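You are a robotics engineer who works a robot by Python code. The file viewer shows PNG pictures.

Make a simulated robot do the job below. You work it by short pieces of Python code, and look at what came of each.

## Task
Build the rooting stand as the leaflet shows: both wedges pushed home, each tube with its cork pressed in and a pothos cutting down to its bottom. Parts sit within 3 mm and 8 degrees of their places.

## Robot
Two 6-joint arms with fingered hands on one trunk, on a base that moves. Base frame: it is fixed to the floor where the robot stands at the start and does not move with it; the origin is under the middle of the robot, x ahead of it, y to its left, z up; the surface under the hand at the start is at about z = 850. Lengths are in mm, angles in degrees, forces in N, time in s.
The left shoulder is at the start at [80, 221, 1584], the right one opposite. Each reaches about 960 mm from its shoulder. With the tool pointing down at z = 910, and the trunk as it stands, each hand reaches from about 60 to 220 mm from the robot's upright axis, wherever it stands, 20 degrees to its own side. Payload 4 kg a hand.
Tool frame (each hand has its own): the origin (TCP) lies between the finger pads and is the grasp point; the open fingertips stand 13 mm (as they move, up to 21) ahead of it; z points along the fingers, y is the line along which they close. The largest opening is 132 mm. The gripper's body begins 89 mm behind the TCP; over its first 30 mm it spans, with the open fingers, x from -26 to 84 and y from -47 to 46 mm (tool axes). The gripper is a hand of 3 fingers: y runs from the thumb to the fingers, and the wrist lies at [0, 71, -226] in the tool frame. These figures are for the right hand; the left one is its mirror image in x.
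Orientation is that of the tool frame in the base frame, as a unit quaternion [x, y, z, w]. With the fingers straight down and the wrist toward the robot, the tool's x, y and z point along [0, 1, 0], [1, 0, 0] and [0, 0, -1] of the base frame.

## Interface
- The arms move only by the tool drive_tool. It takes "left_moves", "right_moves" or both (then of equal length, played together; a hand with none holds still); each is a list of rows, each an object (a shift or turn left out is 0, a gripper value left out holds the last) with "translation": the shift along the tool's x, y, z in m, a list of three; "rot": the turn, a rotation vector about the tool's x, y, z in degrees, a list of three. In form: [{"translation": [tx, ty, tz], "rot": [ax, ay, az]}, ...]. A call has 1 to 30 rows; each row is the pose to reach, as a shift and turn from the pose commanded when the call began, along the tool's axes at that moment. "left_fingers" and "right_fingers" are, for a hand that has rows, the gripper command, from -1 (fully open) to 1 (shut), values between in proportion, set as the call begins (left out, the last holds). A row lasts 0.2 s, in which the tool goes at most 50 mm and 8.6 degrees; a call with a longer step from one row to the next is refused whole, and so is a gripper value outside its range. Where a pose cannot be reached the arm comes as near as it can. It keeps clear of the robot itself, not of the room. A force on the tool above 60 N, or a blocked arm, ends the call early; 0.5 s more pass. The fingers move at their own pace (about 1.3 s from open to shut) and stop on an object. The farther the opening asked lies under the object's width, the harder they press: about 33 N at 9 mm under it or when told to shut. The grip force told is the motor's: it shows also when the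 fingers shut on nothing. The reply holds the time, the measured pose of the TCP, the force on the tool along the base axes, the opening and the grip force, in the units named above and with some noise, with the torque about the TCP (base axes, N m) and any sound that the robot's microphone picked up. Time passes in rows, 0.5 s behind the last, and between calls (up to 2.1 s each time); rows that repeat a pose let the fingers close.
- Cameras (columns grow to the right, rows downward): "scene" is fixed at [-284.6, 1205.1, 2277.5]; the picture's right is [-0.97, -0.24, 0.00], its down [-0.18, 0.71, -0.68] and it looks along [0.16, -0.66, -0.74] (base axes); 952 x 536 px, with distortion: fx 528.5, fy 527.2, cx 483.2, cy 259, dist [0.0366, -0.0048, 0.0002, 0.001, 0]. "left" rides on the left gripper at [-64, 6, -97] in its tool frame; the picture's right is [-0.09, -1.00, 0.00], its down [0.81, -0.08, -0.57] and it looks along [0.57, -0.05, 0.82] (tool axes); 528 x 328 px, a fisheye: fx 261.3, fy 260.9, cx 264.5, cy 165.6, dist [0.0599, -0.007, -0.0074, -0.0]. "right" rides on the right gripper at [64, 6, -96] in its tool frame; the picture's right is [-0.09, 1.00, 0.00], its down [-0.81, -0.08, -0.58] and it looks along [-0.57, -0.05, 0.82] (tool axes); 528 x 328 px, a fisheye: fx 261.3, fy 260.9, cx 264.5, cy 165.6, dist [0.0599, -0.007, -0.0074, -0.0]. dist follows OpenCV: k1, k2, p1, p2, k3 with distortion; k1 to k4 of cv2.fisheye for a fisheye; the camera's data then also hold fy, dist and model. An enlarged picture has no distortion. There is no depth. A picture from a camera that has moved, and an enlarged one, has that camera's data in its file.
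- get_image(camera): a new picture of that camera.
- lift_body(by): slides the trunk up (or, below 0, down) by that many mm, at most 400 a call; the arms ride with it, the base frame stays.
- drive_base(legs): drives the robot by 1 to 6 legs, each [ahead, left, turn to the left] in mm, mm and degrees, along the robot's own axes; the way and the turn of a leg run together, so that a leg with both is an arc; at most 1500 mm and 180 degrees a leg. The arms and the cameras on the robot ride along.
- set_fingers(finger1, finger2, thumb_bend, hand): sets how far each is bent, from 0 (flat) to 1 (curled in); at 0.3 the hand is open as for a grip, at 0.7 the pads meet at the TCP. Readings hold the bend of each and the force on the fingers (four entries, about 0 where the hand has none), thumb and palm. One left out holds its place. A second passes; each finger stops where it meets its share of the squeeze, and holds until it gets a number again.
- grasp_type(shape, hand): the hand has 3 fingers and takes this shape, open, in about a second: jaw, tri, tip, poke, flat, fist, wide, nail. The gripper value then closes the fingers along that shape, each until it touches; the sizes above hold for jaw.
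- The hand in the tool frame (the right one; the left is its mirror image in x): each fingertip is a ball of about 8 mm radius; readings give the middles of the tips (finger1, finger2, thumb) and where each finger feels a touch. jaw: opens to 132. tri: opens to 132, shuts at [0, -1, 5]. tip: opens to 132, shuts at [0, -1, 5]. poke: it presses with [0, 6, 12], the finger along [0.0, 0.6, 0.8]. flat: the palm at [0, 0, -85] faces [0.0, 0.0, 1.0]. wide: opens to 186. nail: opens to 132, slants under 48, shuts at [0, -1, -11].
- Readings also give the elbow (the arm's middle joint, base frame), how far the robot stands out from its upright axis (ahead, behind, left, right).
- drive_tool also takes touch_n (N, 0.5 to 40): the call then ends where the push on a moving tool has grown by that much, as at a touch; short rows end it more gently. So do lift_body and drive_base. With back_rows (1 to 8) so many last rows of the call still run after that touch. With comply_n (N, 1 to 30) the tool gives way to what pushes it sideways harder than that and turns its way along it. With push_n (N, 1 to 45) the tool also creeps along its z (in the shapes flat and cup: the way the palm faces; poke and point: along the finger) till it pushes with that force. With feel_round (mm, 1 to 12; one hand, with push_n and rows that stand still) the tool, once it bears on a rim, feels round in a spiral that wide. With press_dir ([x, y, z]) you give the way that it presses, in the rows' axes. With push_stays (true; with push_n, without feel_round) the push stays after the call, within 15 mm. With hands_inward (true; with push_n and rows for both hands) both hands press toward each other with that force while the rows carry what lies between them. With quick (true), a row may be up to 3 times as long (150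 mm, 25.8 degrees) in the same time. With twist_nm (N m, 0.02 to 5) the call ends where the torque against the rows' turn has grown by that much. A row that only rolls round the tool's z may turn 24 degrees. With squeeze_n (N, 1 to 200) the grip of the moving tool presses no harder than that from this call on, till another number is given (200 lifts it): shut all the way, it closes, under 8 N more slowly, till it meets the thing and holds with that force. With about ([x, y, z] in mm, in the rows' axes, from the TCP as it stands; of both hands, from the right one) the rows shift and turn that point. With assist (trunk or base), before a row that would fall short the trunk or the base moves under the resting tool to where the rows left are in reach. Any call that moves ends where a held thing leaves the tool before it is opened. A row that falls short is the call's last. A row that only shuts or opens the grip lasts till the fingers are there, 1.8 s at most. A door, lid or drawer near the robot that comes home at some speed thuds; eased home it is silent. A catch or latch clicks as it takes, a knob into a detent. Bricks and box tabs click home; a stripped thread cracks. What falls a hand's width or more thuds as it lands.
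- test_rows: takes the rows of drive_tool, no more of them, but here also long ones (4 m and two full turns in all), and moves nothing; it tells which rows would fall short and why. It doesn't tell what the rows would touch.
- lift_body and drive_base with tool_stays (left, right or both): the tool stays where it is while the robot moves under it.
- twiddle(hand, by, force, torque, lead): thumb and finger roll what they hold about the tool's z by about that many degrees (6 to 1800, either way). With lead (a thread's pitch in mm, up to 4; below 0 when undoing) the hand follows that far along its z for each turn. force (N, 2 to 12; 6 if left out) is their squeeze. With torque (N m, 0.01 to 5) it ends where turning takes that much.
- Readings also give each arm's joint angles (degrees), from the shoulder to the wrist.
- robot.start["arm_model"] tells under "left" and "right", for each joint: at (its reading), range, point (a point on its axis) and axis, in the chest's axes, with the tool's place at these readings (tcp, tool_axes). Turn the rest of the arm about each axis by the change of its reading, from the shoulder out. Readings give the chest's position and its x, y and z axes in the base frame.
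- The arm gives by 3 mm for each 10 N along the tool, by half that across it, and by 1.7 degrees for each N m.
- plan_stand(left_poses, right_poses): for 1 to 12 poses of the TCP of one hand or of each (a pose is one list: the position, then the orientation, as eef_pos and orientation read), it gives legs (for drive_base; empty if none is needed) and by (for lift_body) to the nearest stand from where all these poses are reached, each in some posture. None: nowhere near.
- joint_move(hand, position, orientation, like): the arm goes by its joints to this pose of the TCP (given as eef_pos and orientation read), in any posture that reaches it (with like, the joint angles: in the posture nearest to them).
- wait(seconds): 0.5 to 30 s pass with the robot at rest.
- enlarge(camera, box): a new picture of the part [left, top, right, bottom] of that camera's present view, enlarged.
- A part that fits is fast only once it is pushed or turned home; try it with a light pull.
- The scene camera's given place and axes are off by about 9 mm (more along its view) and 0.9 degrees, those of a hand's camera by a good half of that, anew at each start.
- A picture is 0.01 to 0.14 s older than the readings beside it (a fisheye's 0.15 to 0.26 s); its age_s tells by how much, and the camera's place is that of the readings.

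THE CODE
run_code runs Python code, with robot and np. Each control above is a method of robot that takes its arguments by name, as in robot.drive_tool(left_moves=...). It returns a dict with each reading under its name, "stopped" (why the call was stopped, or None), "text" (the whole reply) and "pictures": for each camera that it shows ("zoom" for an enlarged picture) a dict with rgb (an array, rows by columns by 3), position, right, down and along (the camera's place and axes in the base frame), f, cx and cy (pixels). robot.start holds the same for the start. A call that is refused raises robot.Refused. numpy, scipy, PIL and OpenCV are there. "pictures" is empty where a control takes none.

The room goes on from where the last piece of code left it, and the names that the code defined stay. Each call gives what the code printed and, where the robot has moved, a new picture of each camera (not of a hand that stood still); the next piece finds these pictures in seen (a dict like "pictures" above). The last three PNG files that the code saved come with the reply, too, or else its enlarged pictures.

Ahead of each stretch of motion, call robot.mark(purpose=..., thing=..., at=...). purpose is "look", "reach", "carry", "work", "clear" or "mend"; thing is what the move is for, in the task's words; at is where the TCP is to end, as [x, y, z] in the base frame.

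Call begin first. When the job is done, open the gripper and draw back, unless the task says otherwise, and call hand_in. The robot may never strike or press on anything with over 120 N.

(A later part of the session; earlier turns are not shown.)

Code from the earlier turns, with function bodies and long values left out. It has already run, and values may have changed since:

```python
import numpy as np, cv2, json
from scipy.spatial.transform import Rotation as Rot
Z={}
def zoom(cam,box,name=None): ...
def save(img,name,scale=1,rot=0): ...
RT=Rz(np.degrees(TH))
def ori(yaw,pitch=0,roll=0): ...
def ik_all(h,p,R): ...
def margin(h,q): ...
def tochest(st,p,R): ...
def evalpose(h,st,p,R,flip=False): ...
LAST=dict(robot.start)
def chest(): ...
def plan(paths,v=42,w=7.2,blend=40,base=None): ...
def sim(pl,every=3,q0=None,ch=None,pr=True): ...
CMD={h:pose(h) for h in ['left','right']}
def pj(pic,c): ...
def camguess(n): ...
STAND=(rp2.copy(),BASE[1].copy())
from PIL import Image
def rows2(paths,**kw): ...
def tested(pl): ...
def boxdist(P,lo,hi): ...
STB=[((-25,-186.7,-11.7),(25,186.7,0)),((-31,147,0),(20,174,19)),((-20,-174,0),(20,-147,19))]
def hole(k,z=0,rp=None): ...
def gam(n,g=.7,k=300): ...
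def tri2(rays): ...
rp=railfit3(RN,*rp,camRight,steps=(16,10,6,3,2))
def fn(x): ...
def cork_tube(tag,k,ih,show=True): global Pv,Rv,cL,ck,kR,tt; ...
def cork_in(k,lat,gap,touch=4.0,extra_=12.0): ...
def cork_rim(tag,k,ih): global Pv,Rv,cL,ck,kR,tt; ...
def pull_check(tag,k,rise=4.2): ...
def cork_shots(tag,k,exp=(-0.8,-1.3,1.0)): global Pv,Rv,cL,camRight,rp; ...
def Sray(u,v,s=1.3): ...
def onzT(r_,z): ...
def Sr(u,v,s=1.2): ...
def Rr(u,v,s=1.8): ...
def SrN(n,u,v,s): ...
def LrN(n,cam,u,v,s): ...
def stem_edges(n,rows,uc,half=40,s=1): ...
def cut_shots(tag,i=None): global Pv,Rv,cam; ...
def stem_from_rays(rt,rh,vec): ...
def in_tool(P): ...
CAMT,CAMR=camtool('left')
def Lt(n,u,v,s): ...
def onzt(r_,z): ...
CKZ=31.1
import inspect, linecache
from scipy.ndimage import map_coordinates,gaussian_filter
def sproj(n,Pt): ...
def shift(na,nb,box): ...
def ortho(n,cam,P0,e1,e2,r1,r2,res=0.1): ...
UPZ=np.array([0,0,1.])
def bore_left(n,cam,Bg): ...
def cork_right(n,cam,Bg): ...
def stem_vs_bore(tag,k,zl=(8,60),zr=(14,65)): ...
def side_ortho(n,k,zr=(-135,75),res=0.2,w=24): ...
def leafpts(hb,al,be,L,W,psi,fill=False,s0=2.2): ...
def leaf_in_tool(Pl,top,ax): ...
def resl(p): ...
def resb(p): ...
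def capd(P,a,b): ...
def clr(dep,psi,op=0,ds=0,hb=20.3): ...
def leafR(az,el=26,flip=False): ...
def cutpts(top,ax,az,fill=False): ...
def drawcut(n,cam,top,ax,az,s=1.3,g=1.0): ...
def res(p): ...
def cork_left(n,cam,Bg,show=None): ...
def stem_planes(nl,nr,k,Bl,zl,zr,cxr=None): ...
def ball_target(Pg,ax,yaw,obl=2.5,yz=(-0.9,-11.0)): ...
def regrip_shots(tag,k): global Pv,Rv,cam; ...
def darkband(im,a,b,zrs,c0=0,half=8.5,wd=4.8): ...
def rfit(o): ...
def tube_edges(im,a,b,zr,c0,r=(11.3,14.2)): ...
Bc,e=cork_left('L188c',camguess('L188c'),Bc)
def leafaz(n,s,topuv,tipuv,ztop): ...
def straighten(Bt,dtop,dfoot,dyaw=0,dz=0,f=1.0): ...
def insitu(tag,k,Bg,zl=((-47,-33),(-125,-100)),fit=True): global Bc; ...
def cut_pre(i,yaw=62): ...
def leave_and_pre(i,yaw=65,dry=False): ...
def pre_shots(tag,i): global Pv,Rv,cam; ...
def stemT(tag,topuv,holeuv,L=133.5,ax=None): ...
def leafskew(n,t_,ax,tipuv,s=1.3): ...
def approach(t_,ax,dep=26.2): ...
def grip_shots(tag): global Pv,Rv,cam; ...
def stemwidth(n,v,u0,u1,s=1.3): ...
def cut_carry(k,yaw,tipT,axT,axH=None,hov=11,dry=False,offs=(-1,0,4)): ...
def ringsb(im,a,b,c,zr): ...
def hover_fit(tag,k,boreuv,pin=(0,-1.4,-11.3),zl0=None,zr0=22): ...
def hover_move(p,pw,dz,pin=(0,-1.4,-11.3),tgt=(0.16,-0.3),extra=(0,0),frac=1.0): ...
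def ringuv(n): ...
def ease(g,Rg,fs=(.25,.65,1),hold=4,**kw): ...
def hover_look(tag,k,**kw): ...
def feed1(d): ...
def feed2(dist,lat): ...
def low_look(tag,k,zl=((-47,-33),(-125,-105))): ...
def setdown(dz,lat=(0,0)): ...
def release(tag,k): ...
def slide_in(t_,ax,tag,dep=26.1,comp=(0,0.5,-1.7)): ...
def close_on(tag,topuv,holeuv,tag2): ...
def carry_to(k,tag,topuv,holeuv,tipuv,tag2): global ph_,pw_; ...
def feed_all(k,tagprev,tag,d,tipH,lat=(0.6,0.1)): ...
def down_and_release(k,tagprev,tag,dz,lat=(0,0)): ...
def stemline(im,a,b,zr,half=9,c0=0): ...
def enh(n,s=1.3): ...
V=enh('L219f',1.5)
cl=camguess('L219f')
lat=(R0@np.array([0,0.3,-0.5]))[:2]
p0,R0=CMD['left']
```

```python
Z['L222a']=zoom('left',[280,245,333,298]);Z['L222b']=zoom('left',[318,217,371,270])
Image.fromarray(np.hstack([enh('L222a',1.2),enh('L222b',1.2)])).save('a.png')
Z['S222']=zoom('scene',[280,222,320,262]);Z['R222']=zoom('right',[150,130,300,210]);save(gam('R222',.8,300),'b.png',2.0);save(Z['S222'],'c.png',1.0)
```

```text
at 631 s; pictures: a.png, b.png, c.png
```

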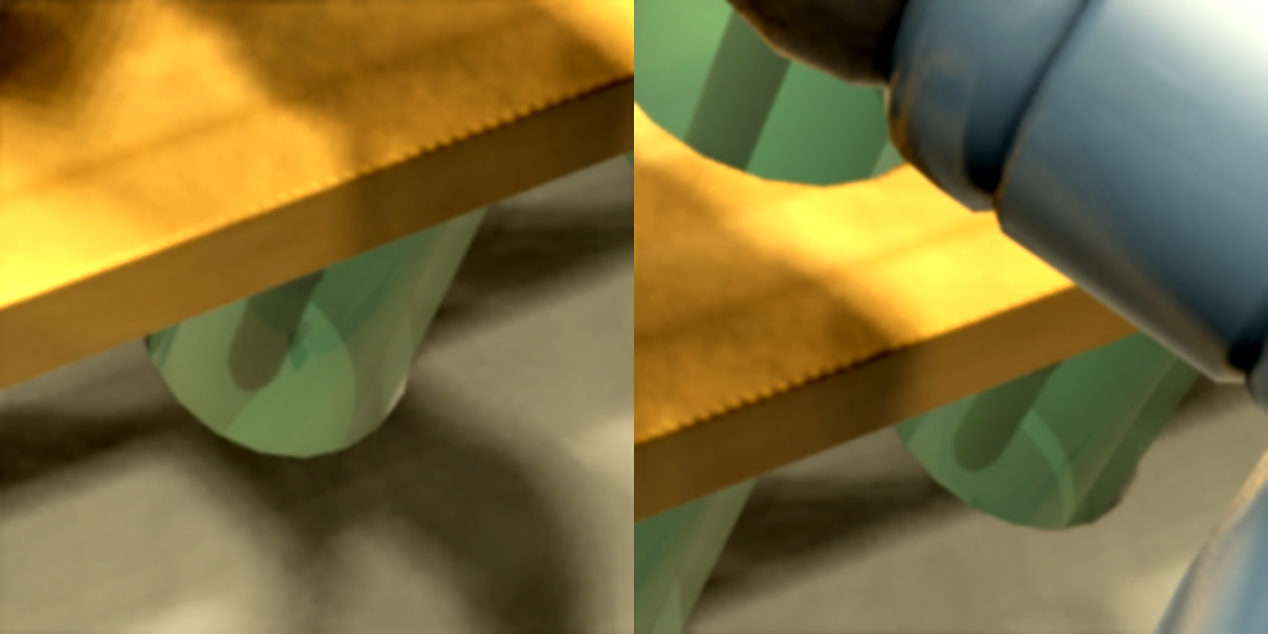

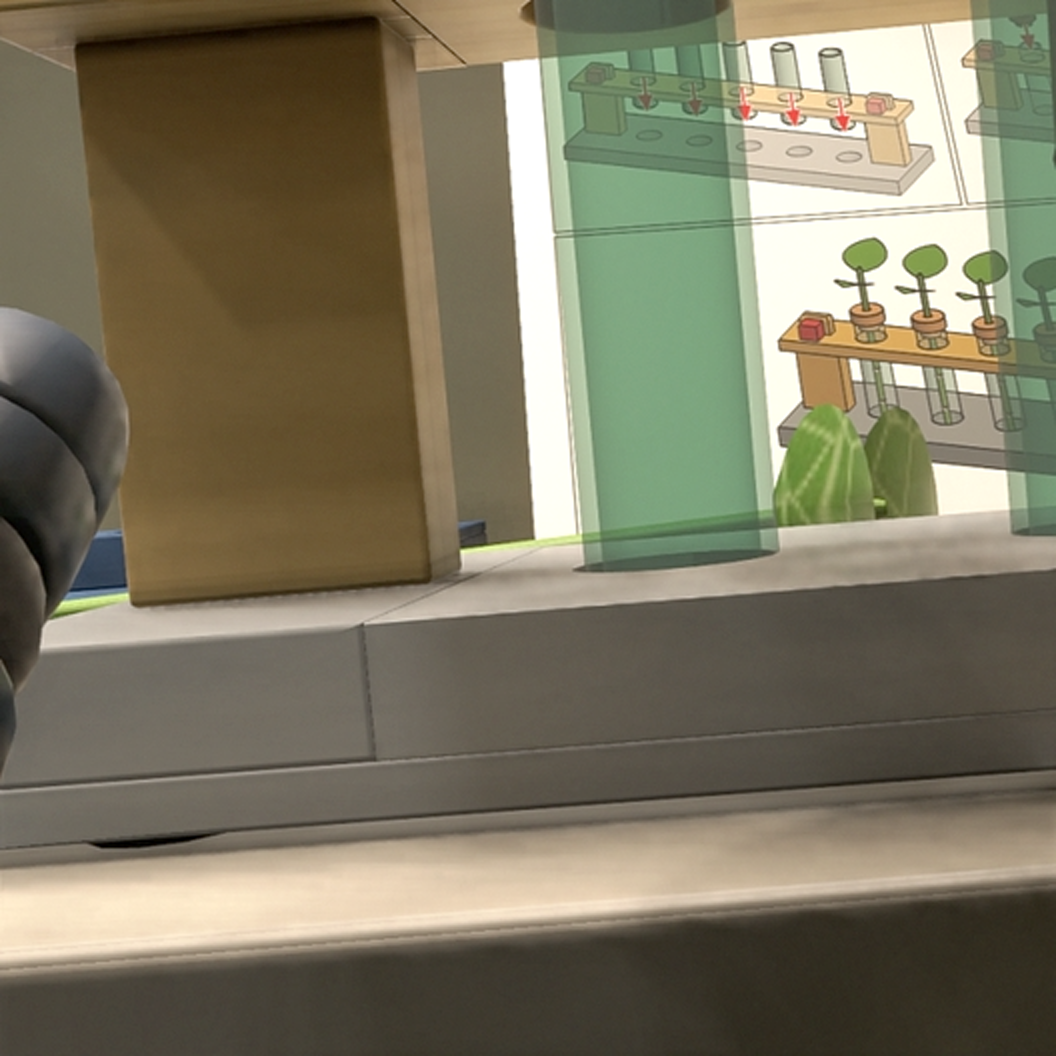

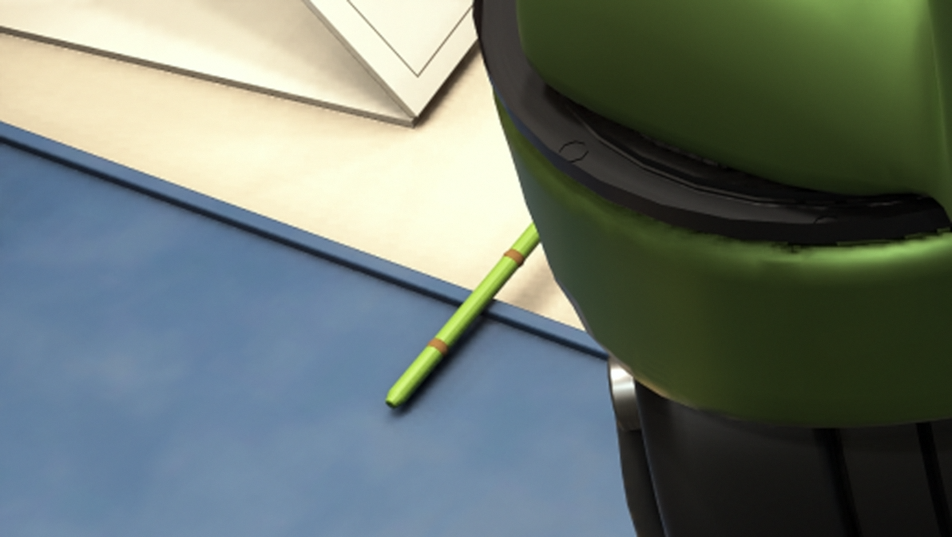

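```python
def onx(r_,x): o,d=r_;return (o+d*(x-o[0])/d[0]).round(1)
Z['Lfull']=robot.get_image(camera='left')['pictures']['left']
V=cv2.resize(Z['Lfull']['rgb'],None,fx=2.4,fy=2.4,interpolation=cv2.INTER_CUBIC);Image.fromarray(V).save('a.png')
print(LAST['left_fingertips'])
for k in('L215b','L217b','L175','L212a'):print(k,Z[k]['rgb'].shape)
save(Z['L175'],'b.png',2.0)
```

```text
[[-11.9, 22.0, -11.3], [11.8, 22.2, -10.3], [-0.5, -22.5, -11.9]]
L215b (528, 528, 3)
L217b (528, 528, 3)
L175 (528, 528, 3)
L212a (528, 528, 3)
at 631 s; pictures: a.png, b.png
```

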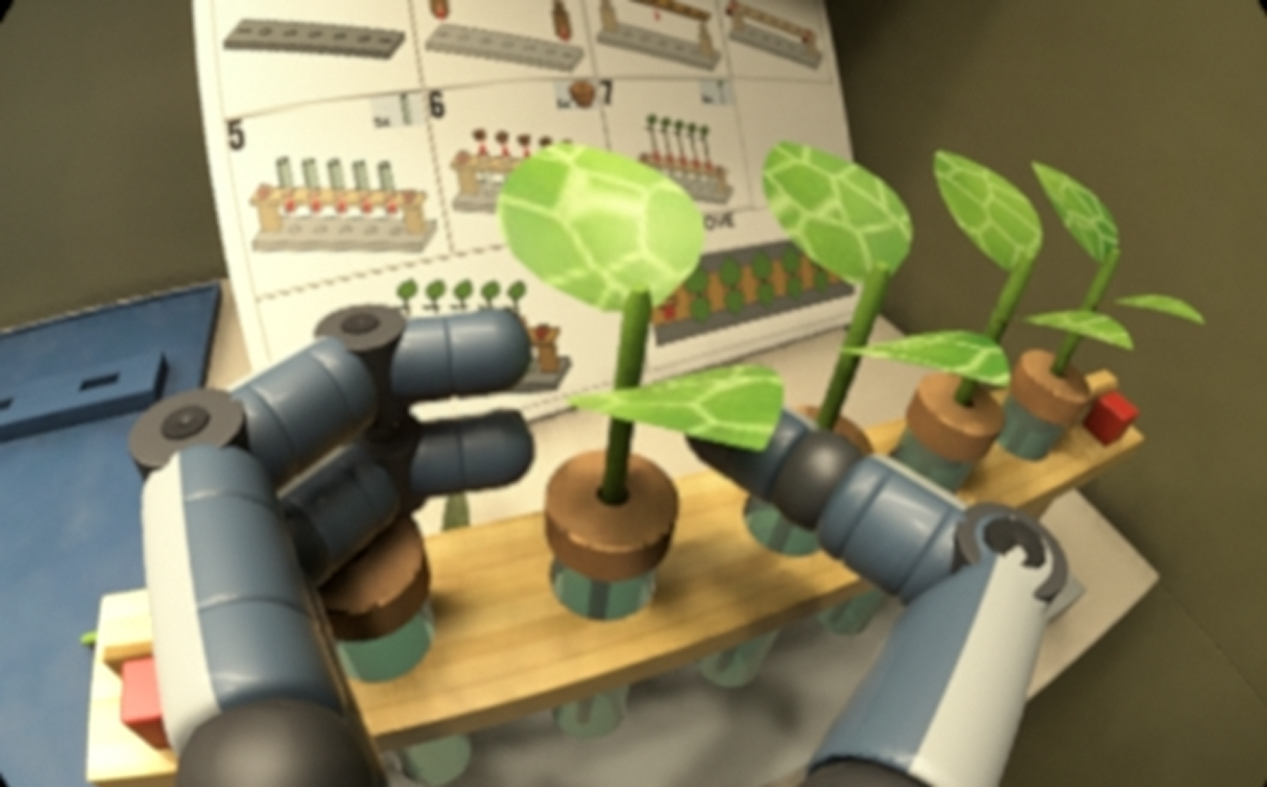

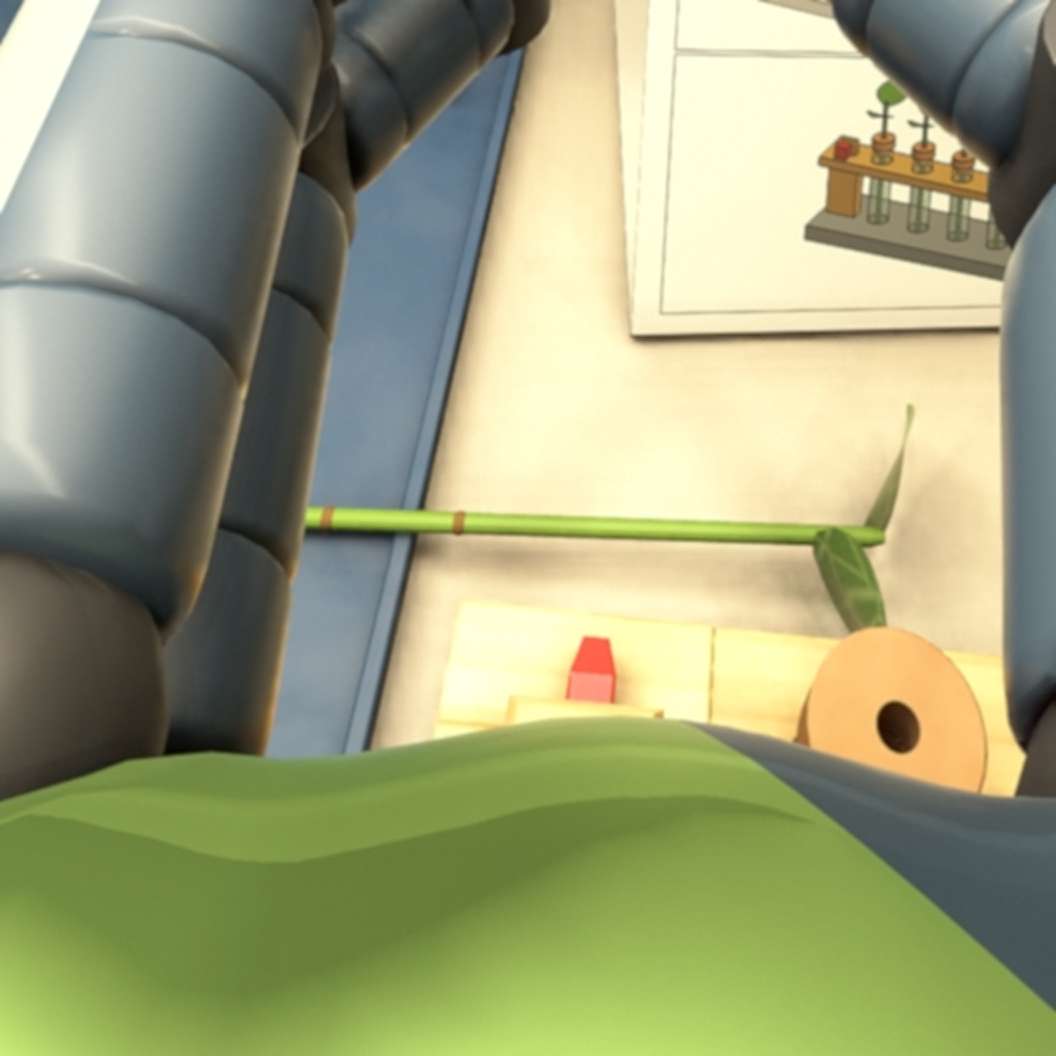

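```python
Kf=np.array([[261.3,0,264.5],[0,260.9,165.6],[0,0,1]]);Df=np.array([0.0599,-0.007,-0.0074,0.0])
def Lfull(u,v,s):
    x=cv2.fisheye.undistortPoints(np.array([[[(u+.5)/s-.5,(v+.5)/s-.5]]]),Kf,Df)[0,0];d=CAMR@np.r_[x,1];return CAMT,d/np.linalg.norm(d)
print('gap 28: finger distal',onx(Lfull(361,322,2.4),-23),'middle',onx(Lfull(184,421,2.4),-23.5),'base ball',onx(Lfull(268,783,2.4),-12),'| thumb mid',onx(Lfull(822,476,2.4),0),'knuckle',onx(Lfull(1012,536,2.4),-12.5),'tip',onx(Lfull(735,445,2.4),0))
print('gap 22: ',onx(Lfull(314,268,2),-23),onx(Lfull(167,348,2),-23.5),onx(Lfull(668,398,2),0),onx(Lfull(835,441,2),-12.5))
print('closed: ',onx(Lfull(183,133,1),-23),onx(Lfull(107,169,1),-23.5),onx(Lfull(316,190,1),0),onx(Lfull(399,214,1),-12.5))
c175=camguess('L175');c215=camguess('L215b');cR=camguess('R222')
# shift the left views so that the corks fall on the model
o,d=LrN('L175',c175,898,726,2.0);B=hole(2,CKZ,rp)+[0.3,-0.6,0];s175=B-(o+d*(B[2]+0.6-o[2])/d[2]);print('L175 shift',s175);c175=(c175[0]+s175,c175[1]);c215=(c215[0]-[2.2,3.0,0.6],c215[1])
top=tri2([LrN('L175',c175,884,536,2.0),LrN('L215b',c215,44,405,1.5)]);print('top',top)
print('big tip',tri2([LrN('L175',c175,910,405,2.0),LrN('L215b',c215,60,181,1.5)]))
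for nm_,a_,b_ in(('ring1',(327,518),(438,347)),('ring2',(459,522),(514,257))): print(nm_,tri2([LrN('L175',c175,*a_,2.0),SrN('S222',*b_,1.0)]))
print('leaflet corner',tri2([LrN('L175',c175,633,336,2.0),SrN('S222',415,122,1.0)]),onzT(LrN('L175',c175,633,336,2.0),851),onzT(LrN('L175',c175,1000,328,2.0),851))
print('foot',onzT(SrN('S222',391,403,1.0),860))
for zz in(866,870,874):print(zz,onzT(LrN('L175',c175,884,536,2.0),zz),onzT(LrN('L175',c175,818,538,2.0),zz))
print('right view: top',[ (lambda o,d:(o+d*(n_-o[0])/d[0]).round(1))(*LrN('R222',cR,886,507,2.0)) for n_ in(660,670)],'stem',[(lambda o,d:(o+d*(n_-o[0])/d[0]).round(1))(*LrN('R222',cR,90,604,2.0)) for n_ in(660,670)])
```

```text
gap 28: finger distal [-23.   40.1 -22.5] middle [-23.5  55.2 -50.9] base ball [-12.   30.5 -88.3] | thumb mid [  0.  -39.  -24.6] knuckle [-12.5 -60.1 -50.5] tip [  0.  -23.8 -17.4]
gap 22:  [-23.   37.6 -22.1] [-23.5  53.1 -49.9] [  0.  -35.  -25.3] [-12.5 -58.9 -49.1]
closed:  [-23.   27.7 -20.3] [-23.5  46.  -46.5] [  0.  -27.9 -20.3] [-12.5 -52.3 -46. ]
L175 shift [-1.73 -1.02 -0.6 ]
top (array([667.88,  67.12, 866.94]), [np.float64(0.15), np.float64(0.15)])
big tip (array([706.  ,  57.16, 869.18]), [np.float64(0.1), np.float64(0.1)])
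ring1 (array([657.72, 218.41, 862.14]), [np.float64(0.02), np.float64(0.02)])
ring2 (array([659.72, 183.38, 863.96]), [np.float64(0.03), np.float64(0.03)])
leaflet corner (array([730.91, 143.27, 848.74]), [np.float64(0.2), np.float64(0.2)]) [729.22 143.23 851.  ] [749.24  18.   851.  ]
foot [657.35 239.16 860.  ]
866 [668.17  66.91 866.  ] [665.57  85.55 866.  ]
870 [666.22  67.88 870.  ] [663.64  86.29 870.  ]
874 [664.26  68.85 874.  ] [661.72  87.02 874.  ]
right view: top [array([660. ,  69.2, 870.9]), array([670. ,  69.2, 870.3])] stem [array([660. , 209.3, 864.7]), array([670. , 214.1, 863.9])]
at 631 s; pictures: none, as the robot has not moved
```

```python
Z['R223']=zoom('right',[190,25,250,85]);Z['S223']=zoom('scene',[222,152,252,182]);save(gam('R223',.8,300),'a.png',1.0);save(Z['S223'],'b.png',0.7)
for zc in(1281,1380,1450):
    print(zc)
    for nm_,P,R in[('grip',np.array([665.9,93.2,856.]),ori(3.6,-2.4,-6)),('entry',np.array([659,205,853.]),ori(3.6,-2.4,-6)),('above',np.array([659,215,990.]),ori(3.6,0,-6)),('mid',np.array([630,230,1090.]),ori(0,45)),('mid-',np.array([630,230,1090.]),ori(0,-45)),('hover',hole(2,31+159,rp)+[0,-11,0],ori(0,88)),('low',hole(2,31+24,rp)+[0,-11,0],ori(0,88))]:
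        print('  ',nm_,R[:,2].round(2),evalpose('left',(137,218,0,zc),P,R))
```

```text
1281
   grip [-0.11  0.04 -0.99] m -19 D 676 q[ -33   47   53   35 -135   54] el[ 463  276 1054] wr[ 752   90 1073]
   entry [-0.11  0.04 -0.99] m -31 D 621 q[ -24   35   73   34 -147   51] el[438 338 998] wr[ 745  202 1070]
   above [-0.1  -0.01 -0.99] m -44 D 581 q[ -22   42   85   63 -159   80] el[ 471  333 1030] wr[ 745  221 1207]
   mid [ 0.   -0.71 -0.71] m -26 D 485 q[  -6   35  108  103 -142   79] el[458 413 999] wr[ 693  390 1250]
   mid- [ 0.    0.71 -0.71] m -59 D 607 q[ -37   50   77 -155 -175 -100] el[ 459  249 1071] wr[ 693   71 1250]
   hover [ 0.   -1.   -0.03] m   6 D 472 q[ -17   22  110  105 -108   46] el[378 389 947] wr[ 645  309 1149]
   low [ 0.   -1.   -0.03] m   2 D 526 q[ -17   13   99   98 -112   24] el[327 404 924] wr[ 645  310 1014]
1380
   grip [-0.11  0.04 -0.99] m  -2 D 713 q[ -33   51   29   27 -117   42] el[ 475  268 1173] wr[ 752   90 1073]
   entry [-0.11  0.04 -0.99] m -18 D 662 q[ -24   34   59   25 -133   39] el[ 431  341 1091] wr[ 745  202 1070]
   above [-0.1  -0.01 -0.99] m -36 D 602 q[ -22   36   79   41 -151   56] el[ 442  344 1098] wr[ 745  221 1207]
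   mid [ 0.   -0.71 -0.71] m -27 D 501 q[  -6   26  104   86 -143   57] el[ 407  419 1059] wr[ 693  390 1250]
   mid- [ 0.    0.71 -0.71] m -58 D 620 q[ -37   43   73  -19 -173   37] el[ 436  267 1132] wr[ 693   70 1250]
   hover [ 0.   -1.   -0.03] m   3 D 508 q[ -17   14  102  100 -111   30] el[ 337  401 1027] wr[ 645  309 1149]
   low [ 0.   -1.   -0.03] m   1 D 582 q[ -17   11   84   91 -113    7] el[ 315  408 1020] wr[ 645  310 1014]
1450
   grip [-0.11  0.04 -0.99] far 746
   entry [-0.11  0.04 -0.99] m  -5 D 697 q[ -24   37   41   21 -120   32] el[ 446  335 1174] wr[ 745  202 1070]
   above [-0.1  -0.01 -0.99] m -28 D 625 q[ -22   33   72   32 -143   45] el[ 430  350 1157] wr[ 745  221 1207]
   mid [ 0.   -0.71 -0.71] m -25 D 524 q[  -6   21   99   73 -141   41] el[ 378  422 1113] wr[ 693  390 1250]
   mid- [ 0.    0.71 -0.71] m -49 D 638 q[ -37   39   67   -8 -164   48] el[ 424  276 1186] wr[ 693   70 1250]
   hover [ 0.   -1.   -0.03] m   2 D 544 q[ -17   12   94   95 -113   18] el[ 320  406 1091] wr[ 645  309 1149]
   low [ 0.   -1.   -0.03] m   1 D 629 q[ -17   12   71   85 -113   -7] el[ 324  405 1092] wr[ 645  310 1014]
at 631 s; pictures: a.png, b.png
```

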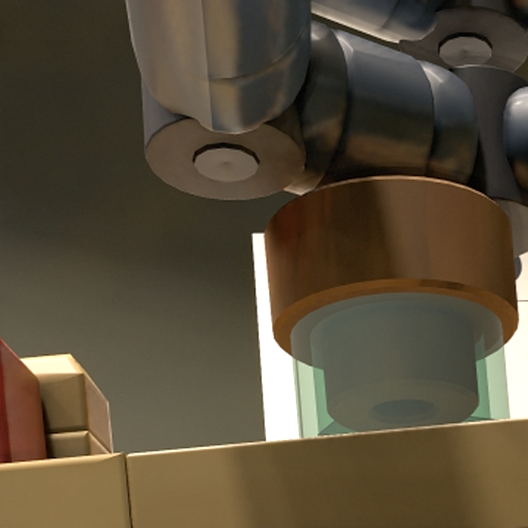

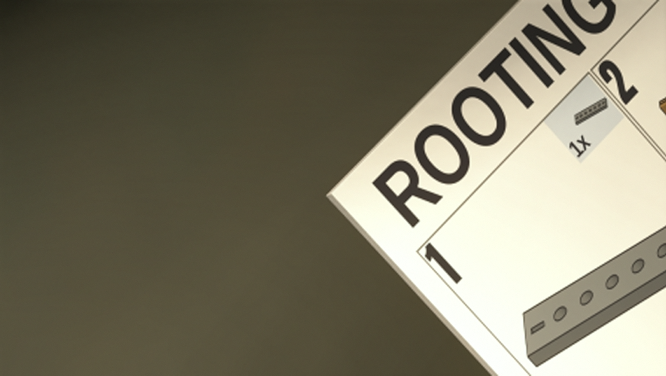

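```python
TL,e_=tri2([LrN('R223',camguess('R223'),253,234,1.0),SrN('S223',327,194,0.7)]);print('leaflet top-left',TL,e_)
print(LAST['trunk travel left (down, up)'],LAST['stands out'])
for st in[(137,218,0,1500),(137,218,0,1560),(190,218,0,1560),(190,218,0,1585),(137,60,0,1560),(190,100,0,1520),(190,100,0,1580),(190,0,0,1580)]:
    print(st,'R:',evalpose('right',st,*CMD['right'])[:42])
    for nm_,P,R in[('grip',np.array([665.9,93.2,856.]),ori(3.6,-2.4,6)),('gripb',np.array([665.9,93.2,856.]),ori(3.6,-2.4,-6)),('entry',np.array([659,205,853.]),ori(3.6,-2.4,-6)),('mid grip',np.array([660,180,853.]),ori(3.6,-2.4,3)),('above',np.array([659,215,975.]),ori(3.6,0,5))]:
        print('  ',nm_,R[:,2].round(2),evalpose('left',st,P,R))
```

```text
leaflet top-left [ 878.49  169.13 1112.38] [np.float64(0.36), np.float64(0.36)]
[-534.0, 306.0] [471.0, 290.0, 321.0, 295.0]
(137, 218, 0, 1500) R: far 733
   grip [ 0.1   0.05 -0.99] far 734
   gripb [-0.11  0.04 -0.99] far 772
   entry [-0.11  0.04 -0.99] far 726
   mid grip [ 0.05  0.05 -1.  ] m   9 D 704 q[ -28   36   37   17 -106   32] el[ 432  322 1219] wr[ 711  174 1082]
   above [ 0.09  0.01 -1.  ] m -15 D 613 q[ -24   25   76   21 -131   37] el[ 389  359 1178] wr[ 702  218 1206]
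(137, 218, 0, 1560) R: far 792
   grip [ 0.1   0.05 -0.99] far 769
   gripb [-0.11  0.04 -0.99] far 807
   entry [-0.11  0.04 -0.99] far 763
   mid grip [ 0.05  0.05 -1.  ] far 741
   above [ 0.09  0.01 -1.  ] m  -6 D 644 q[ -24   25   66   18 -121   33] el[ 389  359 1238] wr[ 702  218 1206]
(190, 218, 0, 1560) R: far 790
   grip [ 0.1   0.05 -0.99] far 736
   gripb [-0.11  0.04 -0.99] far 773
   entry [-0.11  0.04 -0.99] far 727
   mid grip [ 0.05  0.05 -1.  ] m  16 D 706 q[-31  30  35  18 -98  32] el[ 456  325 1257] wr[ 711  174 1082]
   above [ 0.09  0.01 -1.  ] m  -9 D 605 q[ -27   17   78   21 -124   38] el[ 394  373 1213] wr[ 702  218 1206]
(190, 218, 0, 1585) R: far 815
   grip [ 0.1   0.05 -0.99] far 752
   gripb [-0.11  0.04 -0.99] far 789
   entry [-0.11  0.04 -0.99] far 744
   mid grip [ 0.05  0.05 -1.  ] far 723
   above [ 0.09  0.01 -1.  ] m  -5 D 620 q[ -27   17   74   20 -120   36] el[ 396  372 1239] wr[ 702  218 1206]
(137, 60, 0, 1560) R: far 808
   grip [ 0.1   0.05 -0.99] m  18 D 711 q[-22  33  31  12 -97  24] el[ 433  193 1268] wr[ 705   86 1088]
   gripb [-0.11  0.04 -0.99] far 753
   entry [-0.11  0.04 -0.99] far 729
   mid grip [ 0.05  0.05 -1.  ] m  11 D 700 q[ -12   28   39    8 -104   16] el[ 416  237 1248] wr[ 711  174 1082]
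   above [ 0.09  0.01 -1.  ] m -14 D 608 q[  -7   18   77    8 -129   14] el[ 360  262 1215] wr[ 702  218 1206]
(190, 100, 0, 1520) R: far 759
   grip [ 0.1   0.05 -0.99] m   4 D 661 q[ -28   21   59   16 -110   34] el[ 413  242 1184] wr[ 705   86 1088]
   gripb [-0.11  0.04 -0.99] m   2 D 701 q[ -25   32   39   20 -112   30] el[ 472  223 1222] wr[ 752   90 1073]
   entry [-0.11  0.04 -0.99] m  -6 D 670 q[ -14   21   55   13 -121   21] el[ 430  280 1185] wr[ 745  202 1070]
   mid grip [ 0.05  0.05 -1.  ] m  -1 D 643 q[ -18   16   66   12 -117   25] el[ 395  278 1170] wr[ 711  174 1082]
   above [ 0.09  0.01 -1.  ] m -22 D 548 q[ -13   11   93   14 -137   24] el[ 370  296 1160] wr[ 702  218 1206]
(190, 100, 0, 1580) R: far 818
   grip [ 0.1   0.05 -0.99] m  18 D 701 q[-28  27  39  15 -96  30] el[ 444  225 1263] wr[ 705   86 1088]
   gripb [-0.11  0.04 -0.99] far 741
   entry [-0.11  0.04 -0.99] m  10 D 711 q[ -14   29   30   11 -105   17] el[ 476  268 1273] wr[ 745  202 1070]
   mid grip [ 0.05  0.05 -1.  ] m  11 D 685 q[ -18   20   48   11 -104   22] el[ 422  269 1242] wr[ 711  174 1082]
   above [ 0.09  0.01 -1.  ] m -12 D 585 q[ -13   10   84   12 -127   21] el[ 367  297 1219] wr[ 702  218 1206]
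(190, 0, 0, 1580) R: far 838
   grip [ 0.1   0.05 -0.99] m  11 D 675 q[ -17   17   53   10 -104   21] el[ 408  177 1235] wr[ 705   86 1088]
   gripb [-0.11  0.04 -0.99] m  12 D 716 q[ -15   33   25   12 -103   17] el[ 491  160 1286] wr[ 752   90 1073]
   entry [-0.11  0.04 -0.99] m   5 D 702 q[  -2   25   38    3 -109    7] el[ 457  213 1257] wr[ 745  202 1070]
   mid grip [ 0.05  0.05 -1.  ] m   7 D 671 q[  -6   16   55    4 -108   10] el[ 402  206 1230] wr[ 711  174 1082]
   above [ 0.09  0.01 -1.  ] m -14 D 576 q[   0    8   86    3 -130    5] el[ 358  220 1215] wr[ 702  218 1206]
at 631 s; pictures: none, as the robot has not moved
```

```python
print(STAND[0],[ (np.round(b[0],1).tolist(),np.round(b[1],1).tolist()) for b in STB]);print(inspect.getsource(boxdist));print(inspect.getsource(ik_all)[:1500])
TOPF=np.array([667.5,67.3,867.8]);AXF=np.array([-10.9,172.7,-7.0]);AXF/=np.linalg.norm(AXF)
def fallR(beta,obl=2.0,ax=None):
    """x along the stem to its foot; beta>0 leans the wrist back (+n); obl leans the wrist toward the foot's far side as at the holder"""
    x=AXF if ax is None else ax;z=-UPZ-x*(-UPZ@x);z/=np.linalg.norm(z);R=np.stack([x,np.cross(z,x),z],1)
    return R@Rot.from_euler('x',beta,degrees=True).as_matrix()@Rot.from_euler('y',obl,degrees=True).as_matrix()
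print(fallR(5,0).round(3),fallR(5,3).round(3))
```

```text
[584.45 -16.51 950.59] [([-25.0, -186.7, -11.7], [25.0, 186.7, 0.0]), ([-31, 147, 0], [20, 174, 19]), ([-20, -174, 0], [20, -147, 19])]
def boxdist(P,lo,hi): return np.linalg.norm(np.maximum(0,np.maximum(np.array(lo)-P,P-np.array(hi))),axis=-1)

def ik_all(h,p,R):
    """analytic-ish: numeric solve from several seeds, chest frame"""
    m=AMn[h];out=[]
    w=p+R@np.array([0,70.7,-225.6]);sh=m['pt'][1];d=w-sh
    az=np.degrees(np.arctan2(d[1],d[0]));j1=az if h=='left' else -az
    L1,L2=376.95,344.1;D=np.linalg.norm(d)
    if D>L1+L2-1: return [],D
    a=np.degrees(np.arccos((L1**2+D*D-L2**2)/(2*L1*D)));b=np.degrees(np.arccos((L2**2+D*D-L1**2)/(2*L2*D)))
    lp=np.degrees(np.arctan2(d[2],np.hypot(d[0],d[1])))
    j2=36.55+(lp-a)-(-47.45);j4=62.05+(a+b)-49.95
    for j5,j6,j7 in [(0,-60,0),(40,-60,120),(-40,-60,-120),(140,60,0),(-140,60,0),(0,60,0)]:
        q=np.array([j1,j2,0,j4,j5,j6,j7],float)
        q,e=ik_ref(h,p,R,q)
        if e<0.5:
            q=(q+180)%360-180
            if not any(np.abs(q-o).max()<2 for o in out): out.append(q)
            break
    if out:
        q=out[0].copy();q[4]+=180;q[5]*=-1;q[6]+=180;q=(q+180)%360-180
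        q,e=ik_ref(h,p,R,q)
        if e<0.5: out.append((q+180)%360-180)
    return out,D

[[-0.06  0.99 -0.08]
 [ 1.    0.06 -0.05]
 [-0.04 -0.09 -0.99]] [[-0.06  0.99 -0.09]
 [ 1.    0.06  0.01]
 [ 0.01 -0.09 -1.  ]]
at 631 s; pictures: none, as the robot has not moved
```

```python
def mD(h,st,p,R):
    pc,Rc=tochest(st,p,R);sol,D=ik_all(h,pc,Rc);sol=[q for q in sol if q[5]<0]
    return (margin(h,sol[0]) if sol else -99),D
PADS=np.array([0,-1.0,-11.0]);G=TOPF+AXF*26.5;Rg=fallR(5,-2);pg=G-Rg@PADS
KEY=[(pg,Rg),(pg+[0,0,14],Rg),(pg+AXF*60+[0,0,17],Rg),(pg+AXF*112+[0,0,22],fallR(2,-8)),(pg+AXF*135+[-10,0,80],fallR(-12,-16))]
res=[]
for bn in(137,160,185):
  for bu in(218,160,100,50,0):
    for zc in(1480,1510,1540,1570):
        o=[mD('left',(bn,bu,0,zc),*k) for k in KEY];res.append((min(min(m for m,_ in o),(716-max(D for _,D in o))*0.7),bn,bu,zc,[int(m) for m,_ in o],[int(D) for _,D in o]))
for r_ in sorted(res,reverse=True)[:14]:print(r_)
print([r_ for r_ in sorted(res,reverse=True) if r_[1]==137][:3]);print([r_ for r_ in sorted(res,reverse=True) if r_[2]==218][:3])
```

```text
(np.float64(-2.6084474555456154), 185, 50, 1570, [12, 7, 2, 0, -2], [713, 703, 690, 669, 578])
(np.float64(-4.097122483943721), 185, 0, 1570, [7, 3, 0, 0, -4], [704, 694, 684, 669, 582])
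(np.float64(-5.2449710587089555), 185, 100, 1540, [8, 4, -1, -3, -5], [705, 696, 678, 651, 556])
(np.float64(-6.434089094056205), 185, 160, 1510, [7, 4, -2, -5, -6], [706, 698, 674, 640, 541])
(np.float64(-6.65491056989417), 160, 50, 1540, [8, 3, -1, -3, -6], [710, 701, 687, 666, 575])
(np.float64(-6.930642711924719), 137, 0, 1540, [11, 4, 0, -1, -6], [718, 709, 699, 683, 596])
(np.float64(-6.940685137991039), 185, 218, 1480, [9, 5, -2, -6, -6], [712, 704, 676, 636, 534])
(np.float64(-7.487237535210781), 185, 50, 1540, [3, 0, -4, -5, -7], [692, 683, 669, 648, 556])
(np.float64(-8.0900614473138), 160, 0, 1540, [3, 0, -3, -4, -8], [701, 692, 682, 666, 579])
(np.float64(-9.071961797378336), 185, 0, 1540, [0, -3, -6, -6, -9], [683, 674, 664, 648, 561])
(np.float64(-9.254585780564838), 160, 100, 1510, [4, 0, -4, -7, -9], [704, 695, 677, 650, 555])
(np.float64(-9.915192264256362), 185, 100, 1510, [0, -2, -7, -9, -9], [686, 677, 658, 631, 536])
(np.float64(-10.395006531295735), 160, 160, 1480, [4, 0, -6, -9, -10], [706, 698, 674, 640, 541])
(np.float64(-10.451587094961212), 137, 50, 1510, [4, 0, -4, -7, -10], [708, 700, 686, 664, 573])
[(np.float64(-6.930642711924719), 137, 0, 1540, [11, 4, 0, -1, -6], [718, 709, 699, 683, 596]), (np.float64(-10.451587094961212), 137, 50, 1510, [4, 0, -4, -7, -10], [708, 700, 686, 664, 573]), (np.float64(-11.844718149456142), 137, 0, 1510, [0, -3, -7, -8, -11], [699, 690, 680, 664, 578])]
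[(np.float64(-6.940685137991039), 185, 218, 1480, [9, 5, -2, -6, -6], [712, 704, 676, 636, 534]), (-99, 185, 218, 1570, [-99, -99, -99, 10, 6], [767, 758, 732, 694, 593]), (-99, 185, 218, 1540, [-99, -99, 11, 4, 1], [748, 740, 713, 674, 573])]
at 631 s; pictures: none, as the robot has not moved
```

```python
Rg=fallR(1,-2);pg=G-Rg@PADS
KEY=[(pg,Rg),(pg+[0,0,12],Rg),(pg+AXF*55+[0,0,15],fallR(0,-3)),(pg+AXF*100+[0,0,19],fallR(-2,-4)),(pg+AXF*125+[0,0,30],fallR(-10,-5)),(pg+AXF*150+[-15,0,80],fallR(-22,-12))]
res=[]
for bn in(137,155,175):
  for bu in(218,170,120,70):
    for zc in range(1430,1571,20):
        o=[mD('left',(bn,bu,0,zc),*k) for k in KEY];res.append((round(min(min(m for m,_ in o),(716-max(D for _,D in o))*0.7),1),bn,bu,zc,[int(m) for m,_ in o],[int(D) for _,D in o]))
for r_ in sorted(res,reverse=True)[:8]:print(r_)
for f_ in(lambda r:r[1]==137,lambda r:r[2]==218,lambda r:r[1]==137 and r[2]==218):
    print();[print(r_) for r_ in [r_ for r_ in sorted(res,reverse=True) if f_(r_)][:3]]
```

```text
(np.float64(3.4), 175, 70, 1570, [15, 11, 6, 4, 5, 6], [711, 702, 684, 666, 629, 550])
(np.float64(2.5), 175, 120, 1550, [15, 11, 5, 2, 4, 5], [711, 703, 680, 660, 620, 537])
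(np.float64(1.9), 155, 70, 1550, [13, 9, 4, 1, 3, 3], [711, 703, 684, 667, 629, 549])
(np.float64(0.2), 175, 70, 1550, [9, 6, 2, 0, 2, 3], [697, 689, 670, 652, 615, 535])
(np.float64(0.2), 155, 120, 1530, [13, 9, 3, 0, 1, 2], [712, 705, 681, 660, 621, 536])
(np.float64(-0.3), 175, 170, 1530, [17, 12, 5, 1, 2, 4], [716, 708, 681, 657, 616, 529])
(np.float64(-0.4), 137, 70, 1530, [11, 7, 2, 0, 0, 0], [711, 703, 684, 667, 628, 548])
(np.float64(-1.3), 175, 120, 1530, [9, 6, 1, -1, 0, 2], [698, 690, 667, 646, 606, 522])

(np.float64(-0.4), 137, 70, 1530, [11, 7, 2, 0, 0, 0], [711, 703, 684, 667, 628, 548])
(np.float64(-2.0), 137, 120, 1510, [11, 7, 1, -1, 0, 0], [713, 706, 682, 661, 621, 536])
(np.float64(-2.5), 137, 170, 1490, [14, 9, 1, -2, -1, -1], [718, 712, 684, 660, 618, 530])

(np.float64(-1.8), 175, 218, 1490, [13, 9, 1, -1, 0, 0], [712, 705, 674, 646, 603, 512])
(np.float64(-3.8), 155, 218, 1470, [12, 8, 0, -3, -3, -2], [714, 708, 677, 649, 605, 515])
(np.float64(-5.1), 175, 218, 1470, [7, 4, -1, -5, -3, -2], [701, 694, 662, 634, 590, 500])

(np.float64(-5.8), 137, 218, 1450, [11, 7, -1, -5, -5, -5], [717, 711, 679, 651, 607, 517])
(np.float64(-9.0), 137, 218, 1430, [5, 2, -5, -8, -8, -8], [707, 701, 669, 641, 597, 506])
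(-99, 137, 218, 1570, [-99, -99, -99, -99, 15, 13], [786, 778, 749, 723, 681, 593])
at 631 s; pictures: none, as the robot has not moved
```

```python
def handnail(gap):
    h=gap/2+8.5;o=(gap-2.5)/25.5;P=[]
    def seg(a,b,r0,r1,n=5): 
        for t in np.linspace(0,1,n): P.append((*(np.array(a)*(1-t)+np.array(b)*t),r0*(1-t)+r1*t))
    for x in(-13,13):
        d=(x,27.7+12.4*o,-20.3-2.2*o);m=(x,46+9.2*o,-46.5-4.4*o);seg((x*12/13,h,-11),d,8.3,10);seg(d,m,10,12);seg(m,(x,32,-88),12,13)
    tm=(0,-27.9-11*o,-20.3-4.3*o);tk=(0,-52.3-7.8*o,-46-4.5*o);seg((0,-h-1,-11.7),tm,8.3,9.5);seg(tm,tk,9.5,12)
    for x in(-3,3): seg((x,*tk[1:]),(x,-33,-92),12,13,7)
    for y in(-22,0,22): seg((0,y,-100),(0,y+10,-135),27,30,3)
    seg((0,20,-150),(0,71,-226),47,58);P.append((-70,6,-97,22));seg((-60,6,-105),(-30,15,-150),14,14)
    return np.array(P)
LN=np.cross(np.array([749.24,18,851])-[729.22,143.23,851],TL-[729.22,143.23,851]);LN/=np.linalg.norm(LN);LN*=-np.sign(LN[0])
def clear_env(p,R,gap):
    H=handnail(gap);Pw=H[:,:3]@R.T+p;r=H[:,3];P=Pw-[584.2,-16.8,950.6];out={}
    out['rail']=(boxdist(P,[-25,-187,-12],[25,187,0])-r).min();out['wedge']=(boxdist(P,[-31,147,0],[21,174,19])-r).min();out['post']=(boxdist(P,[-10,140,-83],[10,182,-11])-r).min();out['base']=(boxdist(P,[-47,-195,-100],[47,195,-82])-r).min()
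    out['tube']=min((np.hypot(np.maximum(np.linalg.norm(Pw[:,:2]-hole(k,0,rp)[:2],axis=1)-rad,0),np.maximum(np.maximum(Pw[:,2]-z1,z0-Pw[:,2]),0))-r).min() for k in(1,2) for rad,z0,z1 in((12.6,860,975),(14.7,971,982)))
    out['leaves']=(boxdist(Pw,[545,-150,1005],[632,60,1050])-r).min();out['leaflet']=np.where(Pw[:,1]<175+r,(Pw-[729.22,143.23,851])@LN-r,999).min();out['table']=(Pw[:,2]-r-np.where(Pw[:,1]>190,859.5,850)).min()
    return {k:int(round(v)) for k,v in out.items()}
Rg=fallR(1,-2);pg=G-Rg@PADS;NN=np.array([1.,0,0])
def padpose(P,R): return P-R@PADS,R
KEY=[padpose(G,Rg),padpose(G+[3,1,13],fallR(-1,-2)),padpose(G+[14,25,17],fallR(-8,-3)),padpose(G+[14,65,17],fallR(-10,-4)),padpose(G+[10,110,22],fallR(-14,-4)),padpose(G+[0,150,50],fallR(-22,-8)),padpose(G+[-15,175,110],fallR(-30,-20))]
for k in KEY: print(np.round(k[0]).astype(int),clear_env(*k,14))
for st in[(175,90,0,1550),(175,120,0,1540),(165,120,0,1530),(175,170,0,1510),(155,100,0,1520)]: print(st,[(int(m),int(D)) for m,D in [mD('left',st,*k) for k in KEY]])
for st in[(137,280,0,1281),(137,320,0,1281),(175,300,0,1281),(175,300,0,1350),(137,360,0,1281)]:
    print(st,[evalpose('left',st,hole(2,31+h_,rp)+[0,-11,0],ori(-2.5,92))[:48] for h_ in(159,24)])
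```

```text
[667  93 856] {'rail': 6, 'wedge': 24, 'post': 20, 'base': 1, 'tube': 5, 'leaves': 21, 'leaflet': 29, 'table': 7}
[670  94 869] {'rail': 2, 'wedge': 24, 'post': 20, 'base': 12, 'tube': 6, 'leaves': 19, 'leaflet': 35, 'table': 21}
[682 118 873] {'rail': 7, 'wedge': 14, 'post': 14, 'base': 17, 'tube': 19, 'leaves': 33, 'leaflet': 30, 'table': 24}
[683 158 873] {'rail': 5, 'wedge': 12, 'post': 13, 'base': 16, 'tube': 46, 'leaves': 42, 'leaflet': 25, 'table': 23}
[680 203 878] {'rail': 22, 'wedge': 33, 'post': 28, 'base': 26, 'tube': 58, 'leaves': 70, 'leaflet': 89, 'table': 18}
[671 242 907] {'rail': 47, 'wedge': 40, 'post': 65, 'base': 70, 'tube': 77, 'leaves': 107, 'leaflet': 127, 'table': 44}
[657 265 968] {'rail': 93, 'wedge': 104, 'post': 102, 'base': 127, 'tube': 133, 'leaves': 153, 'leaflet': 999, 'table': 101}
(175, 90, 0, 1550) [(11, 702), (8, 689), (9, 664), (7, 648), (7, 622), (8, 569), (5, 508)]
(175, 120, 0, 1540) [(11, 705), (8, 691), (9, 665), (7, 647), (6, 620), (7, 565), (5, 499)]
(165, 120, 0, 1530) [(10, 705), (7, 692), (8, 666), (6, 648), (5, 620), (6, 565), (3, 499)]
(175, 170, 0, 1510) [(10, 703), (7, 691), (7, 663), (5, 642), (4, 611), (4, 551), (3, 480)]
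(155, 100, 0, 1520) [(7, 700), (4, 687), (5, 661), (4, 644), (3, 617), (4, 563), (1, 501)]
(137, 280, 0, 1281) ['m  11 D 507 q[ -24   24  103  103 -104   38] el[', 'm   7 D 561 q[ -24   17   90   97 -107   17] el[']
(137, 320, 0, 1281) ['m  14 D 523 q[ -28   27   99  100 -101   36] el[', 'm  11 D 576 q[ -28   20   86   96 -104   15] el[']
(175, 300, 0, 1281) ['m  14 D 482 q[ -28   21  108  101 -100   39] el[', 'm  11 D 539 q[ -28   13   95   96 -103   18] el[']
(175, 300, 0, 1350) ['m  13 D 508 q[ -28   16  103   99 -102   29] el[', 'm  10 D 578 q[ -28   12   85   94 -104    7] el[']
(137, 360, 0, 1281) ['m  17 D 542 q[-32  29  95  97 -98  33] el[396 46', 'm  14 D 593 q[ -32   23   81   94 -100   13] el[']
at 631 s; pictures: none, as the robot has not moved
```

```python
for x in(-11,-8):print([onx(Lfull(u,v,2.4),x) for u,v in((1066,560),(1045,620),(1025,700),(1002,783),(912,598),(815,765))])
TOPF=np.array([666.6,67.8,869.6]);AXF=np.array([657.7,218.4,861.6])-TOPF;AXF/=np.linalg.norm(AXF);G=TOPF+AXF*26.5;print(G,AXF)
PADS=np.array([0,-1.0,-10.3])
KEY=[padpose(G,fallR(2.5,-2)),padpose(G+[4,1,12],fallR(0,-2)),padpose(G+[15,25,16],fallR(-7,-3)),padpose(G+[16,65,16],fallR(-9,-4)),padpose(G+[11,110,21],fallR(-14,-4)),padpose(G+[0,150,50],fallR(-22,-8)),padpose(G+[-15,175,110],fallR(-30,-20))]
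for k in KEY: print(np.round(k[0]).astype(int),clear_env(*k,14))
for st in[(175,90,0,1550),(175,90,0,1540),(175,60,0,1555)]: print(st,[(int(m),int(D)) for m,D in [mD('left',st,*k) for k in KEY]],evalpose('right',(137,218,0,1281),*CMD['right']))
print(LAST['robot x, y, heading'],RT.T@np.r_[LAST['robot x, y, heading'][:2],0],chest()[0])
```

```text
[array([-11. , -69.9, -54.2]), array([-11. , -59.7, -64.9]), array([-11. , -50.6, -76.4]), array([-11. , -43.3, -86.2]), array([-11. , -39.9, -60.1]), array([-11. , -22.1, -81.7])]
[array([ -8. , -73.5, -51.7]), array([ -8. , -62.7, -62.8]), array([ -8. , -53.3, -74.9]), array([ -8. , -45.5, -85.2]), array([ -8. , -41.9, -57.9]), array([ -8. , -23.3, -80.5])]
[665.04  94.22 868.2 ] [-0.06  1.   -0.05]
[666  93 858] {'rail': 5, 'wedge': 24, 'post': 19, 'base': 3, 'tube': 5, 'leaves': 24, 'leaflet': 29, 'table': 9}
[670  94 870] {'rail': 2, 'wedge': 24, 'post': 20, 'base': 14, 'tube': 7, 'leaves': 22, 'leaflet': 34, 'table': 22}
[682 118 874] {'rail': 7, 'wedge': 15, 'post': 15, 'base': 19, 'tube': 20, 'leaves': 33, 'leaflet': 29, 'table': 25}
[684 158 874] {'rail': 7, 'wedge': 14, 'post': 15, 'base': 18, 'tube': 48, 'leaves': 44, 'leaflet': 24, 'table': 25}
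[680 203 880] {'rail': 23, 'wedge': 35, 'post': 29, 'base': 27, 'tube': 59, 'leaves': 71, 'leaflet': 89, 'table': 19}
[670 243 909] {'rail': 49, 'wedge': 42, 'post': 66, 'base': 72, 'tube': 79, 'leaves': 108, 'leaflet': 130, 'table': 46}
[656 266 971] {'rail': 94, 'wedge': 105, 'post': 103, 'base': 129, 'tube': 136, 'leaves': 155, 'leaflet': 999, 'table': 103}
(175, 90, 0, 1550) [(10, 705), (7, 691), (8, 665), (7, 650), (7, 621), (7, 567), (4, 507)] m  25 D 515 q[  1 -40 101 135 -69 -70] el[ -2   2 970] wr[279  -5 770]
(175, 90, 0, 1540) [(7, 698), (5, 684), (6, 659), (5, 644), (5, 614), (6, 560), (3, 500)] m  25 D 515 q[  1 -40 101 135 -69 -70] el[ -2   2 970] wr[279  -5 770]
(175, 60, 0, 1555) [(8, 701), (6, 686), (7, 662), (6, 649), (7, 622), (7, 570), (4, 514)] m  25 D 515 q[  1 -40 101 135 -69 -70] el[ -2   2 970] wr[279  -5 770]
[176.3, 186.3, -11.3] [136.   217.47   0.  ] [ 137.    217.06 1281.5 ]
at 631 s; pictures: none, as the robot has not moved
```

```python
pA=np.array([600,385,1045.]);RA=ori(40,80);st2=(175,90,0,1550);pB=pA+[39,-127,0]
from scipy.spatial.transform import Slerp
sl_=Slerp([0,1],Rot.from_matrix([RA,KEY[5][1]]))
print([mD('left',(137,218,0,z),pA,RA) for z in(1281,1400,1550)]);chk=[mD('left',st2,pB+(KEY[5][0]-pB)*f,sl_(f).as_matrix()) for f in np.linspace(0,1,7)];print([(int(m),int(D)) for m,D in chk])
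p0,R0=CMD['left'];z=R0[:,2]
WL=[(p0-z*4+[0,0,2.4],R0,2),(p0-z*40+[0,0,5],R0,8),(p0-z*72+[0,0,26],R0,25),(np.array([570,200,1052.]),ori(55,86),80),(pA,RA)]
pl=plan({'left':WL},base=CMD);sim(pl,3);ok=tested(pl);print(ok)
```

```text
[(np.float64(-3.001885380159422), np.float64(388.46164085360385)), (np.float64(-5.444199891439013), np.float64(460.4636679922091)), (np.float64(-2.593192413366495), np.float64(573.9549467304394))]
[(-2, 574), (-1, 562), (0, 552), (2, 545), (4, 545), (6, 552), (7, 567)]
l 0 [ 582   41 1010] q [-52  -8 124  21 -31  74] m22 e0.0 dq1 el [203 448 905] wr [ 402  194 1025]
l 3 [ 545  115 1042] q [-43 -19 140  39 -41  60] m7 e0.0 dq22 el [150 496 915] wr [ 377  281 1058]
l 6 [ 574  230 1050] q [ -4 -18 141  78 -79  39] m5 e0.0 dq13 el [133 443 913] wr [ 438  423 1070]
l 9 [ 594  347 1046] q [  23   -4  131   97 -110   43] m4 e0.0 dq8 el [221 442 905] wr [ 493  559 1081]
l 11 [ 600  385 1045] q [  28    1  126  102 -118   45] m-2 e0.0 dq1 el [252 459 908] wr [ 511  601 1084]
left rows 12 min margin -2.6 max step 22.0
left hand would fall short: row 12 (row 12: joint 5 at its end (1 is at the shoulder); short by 13.0 mm and 1.0 degrees; the last pose is in reach with the trunk moved by -50.0 mm; with assist the robot looks for a place from which the rows are in reach)
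left fingertips at the last pose, as now bent (base frame): [[677.0, 279.0, 1060.0], [675.0, 282.0, 1036.0], [636.0, 260.0, 1048.0]]
False
at 631 s; pictures: scene
```

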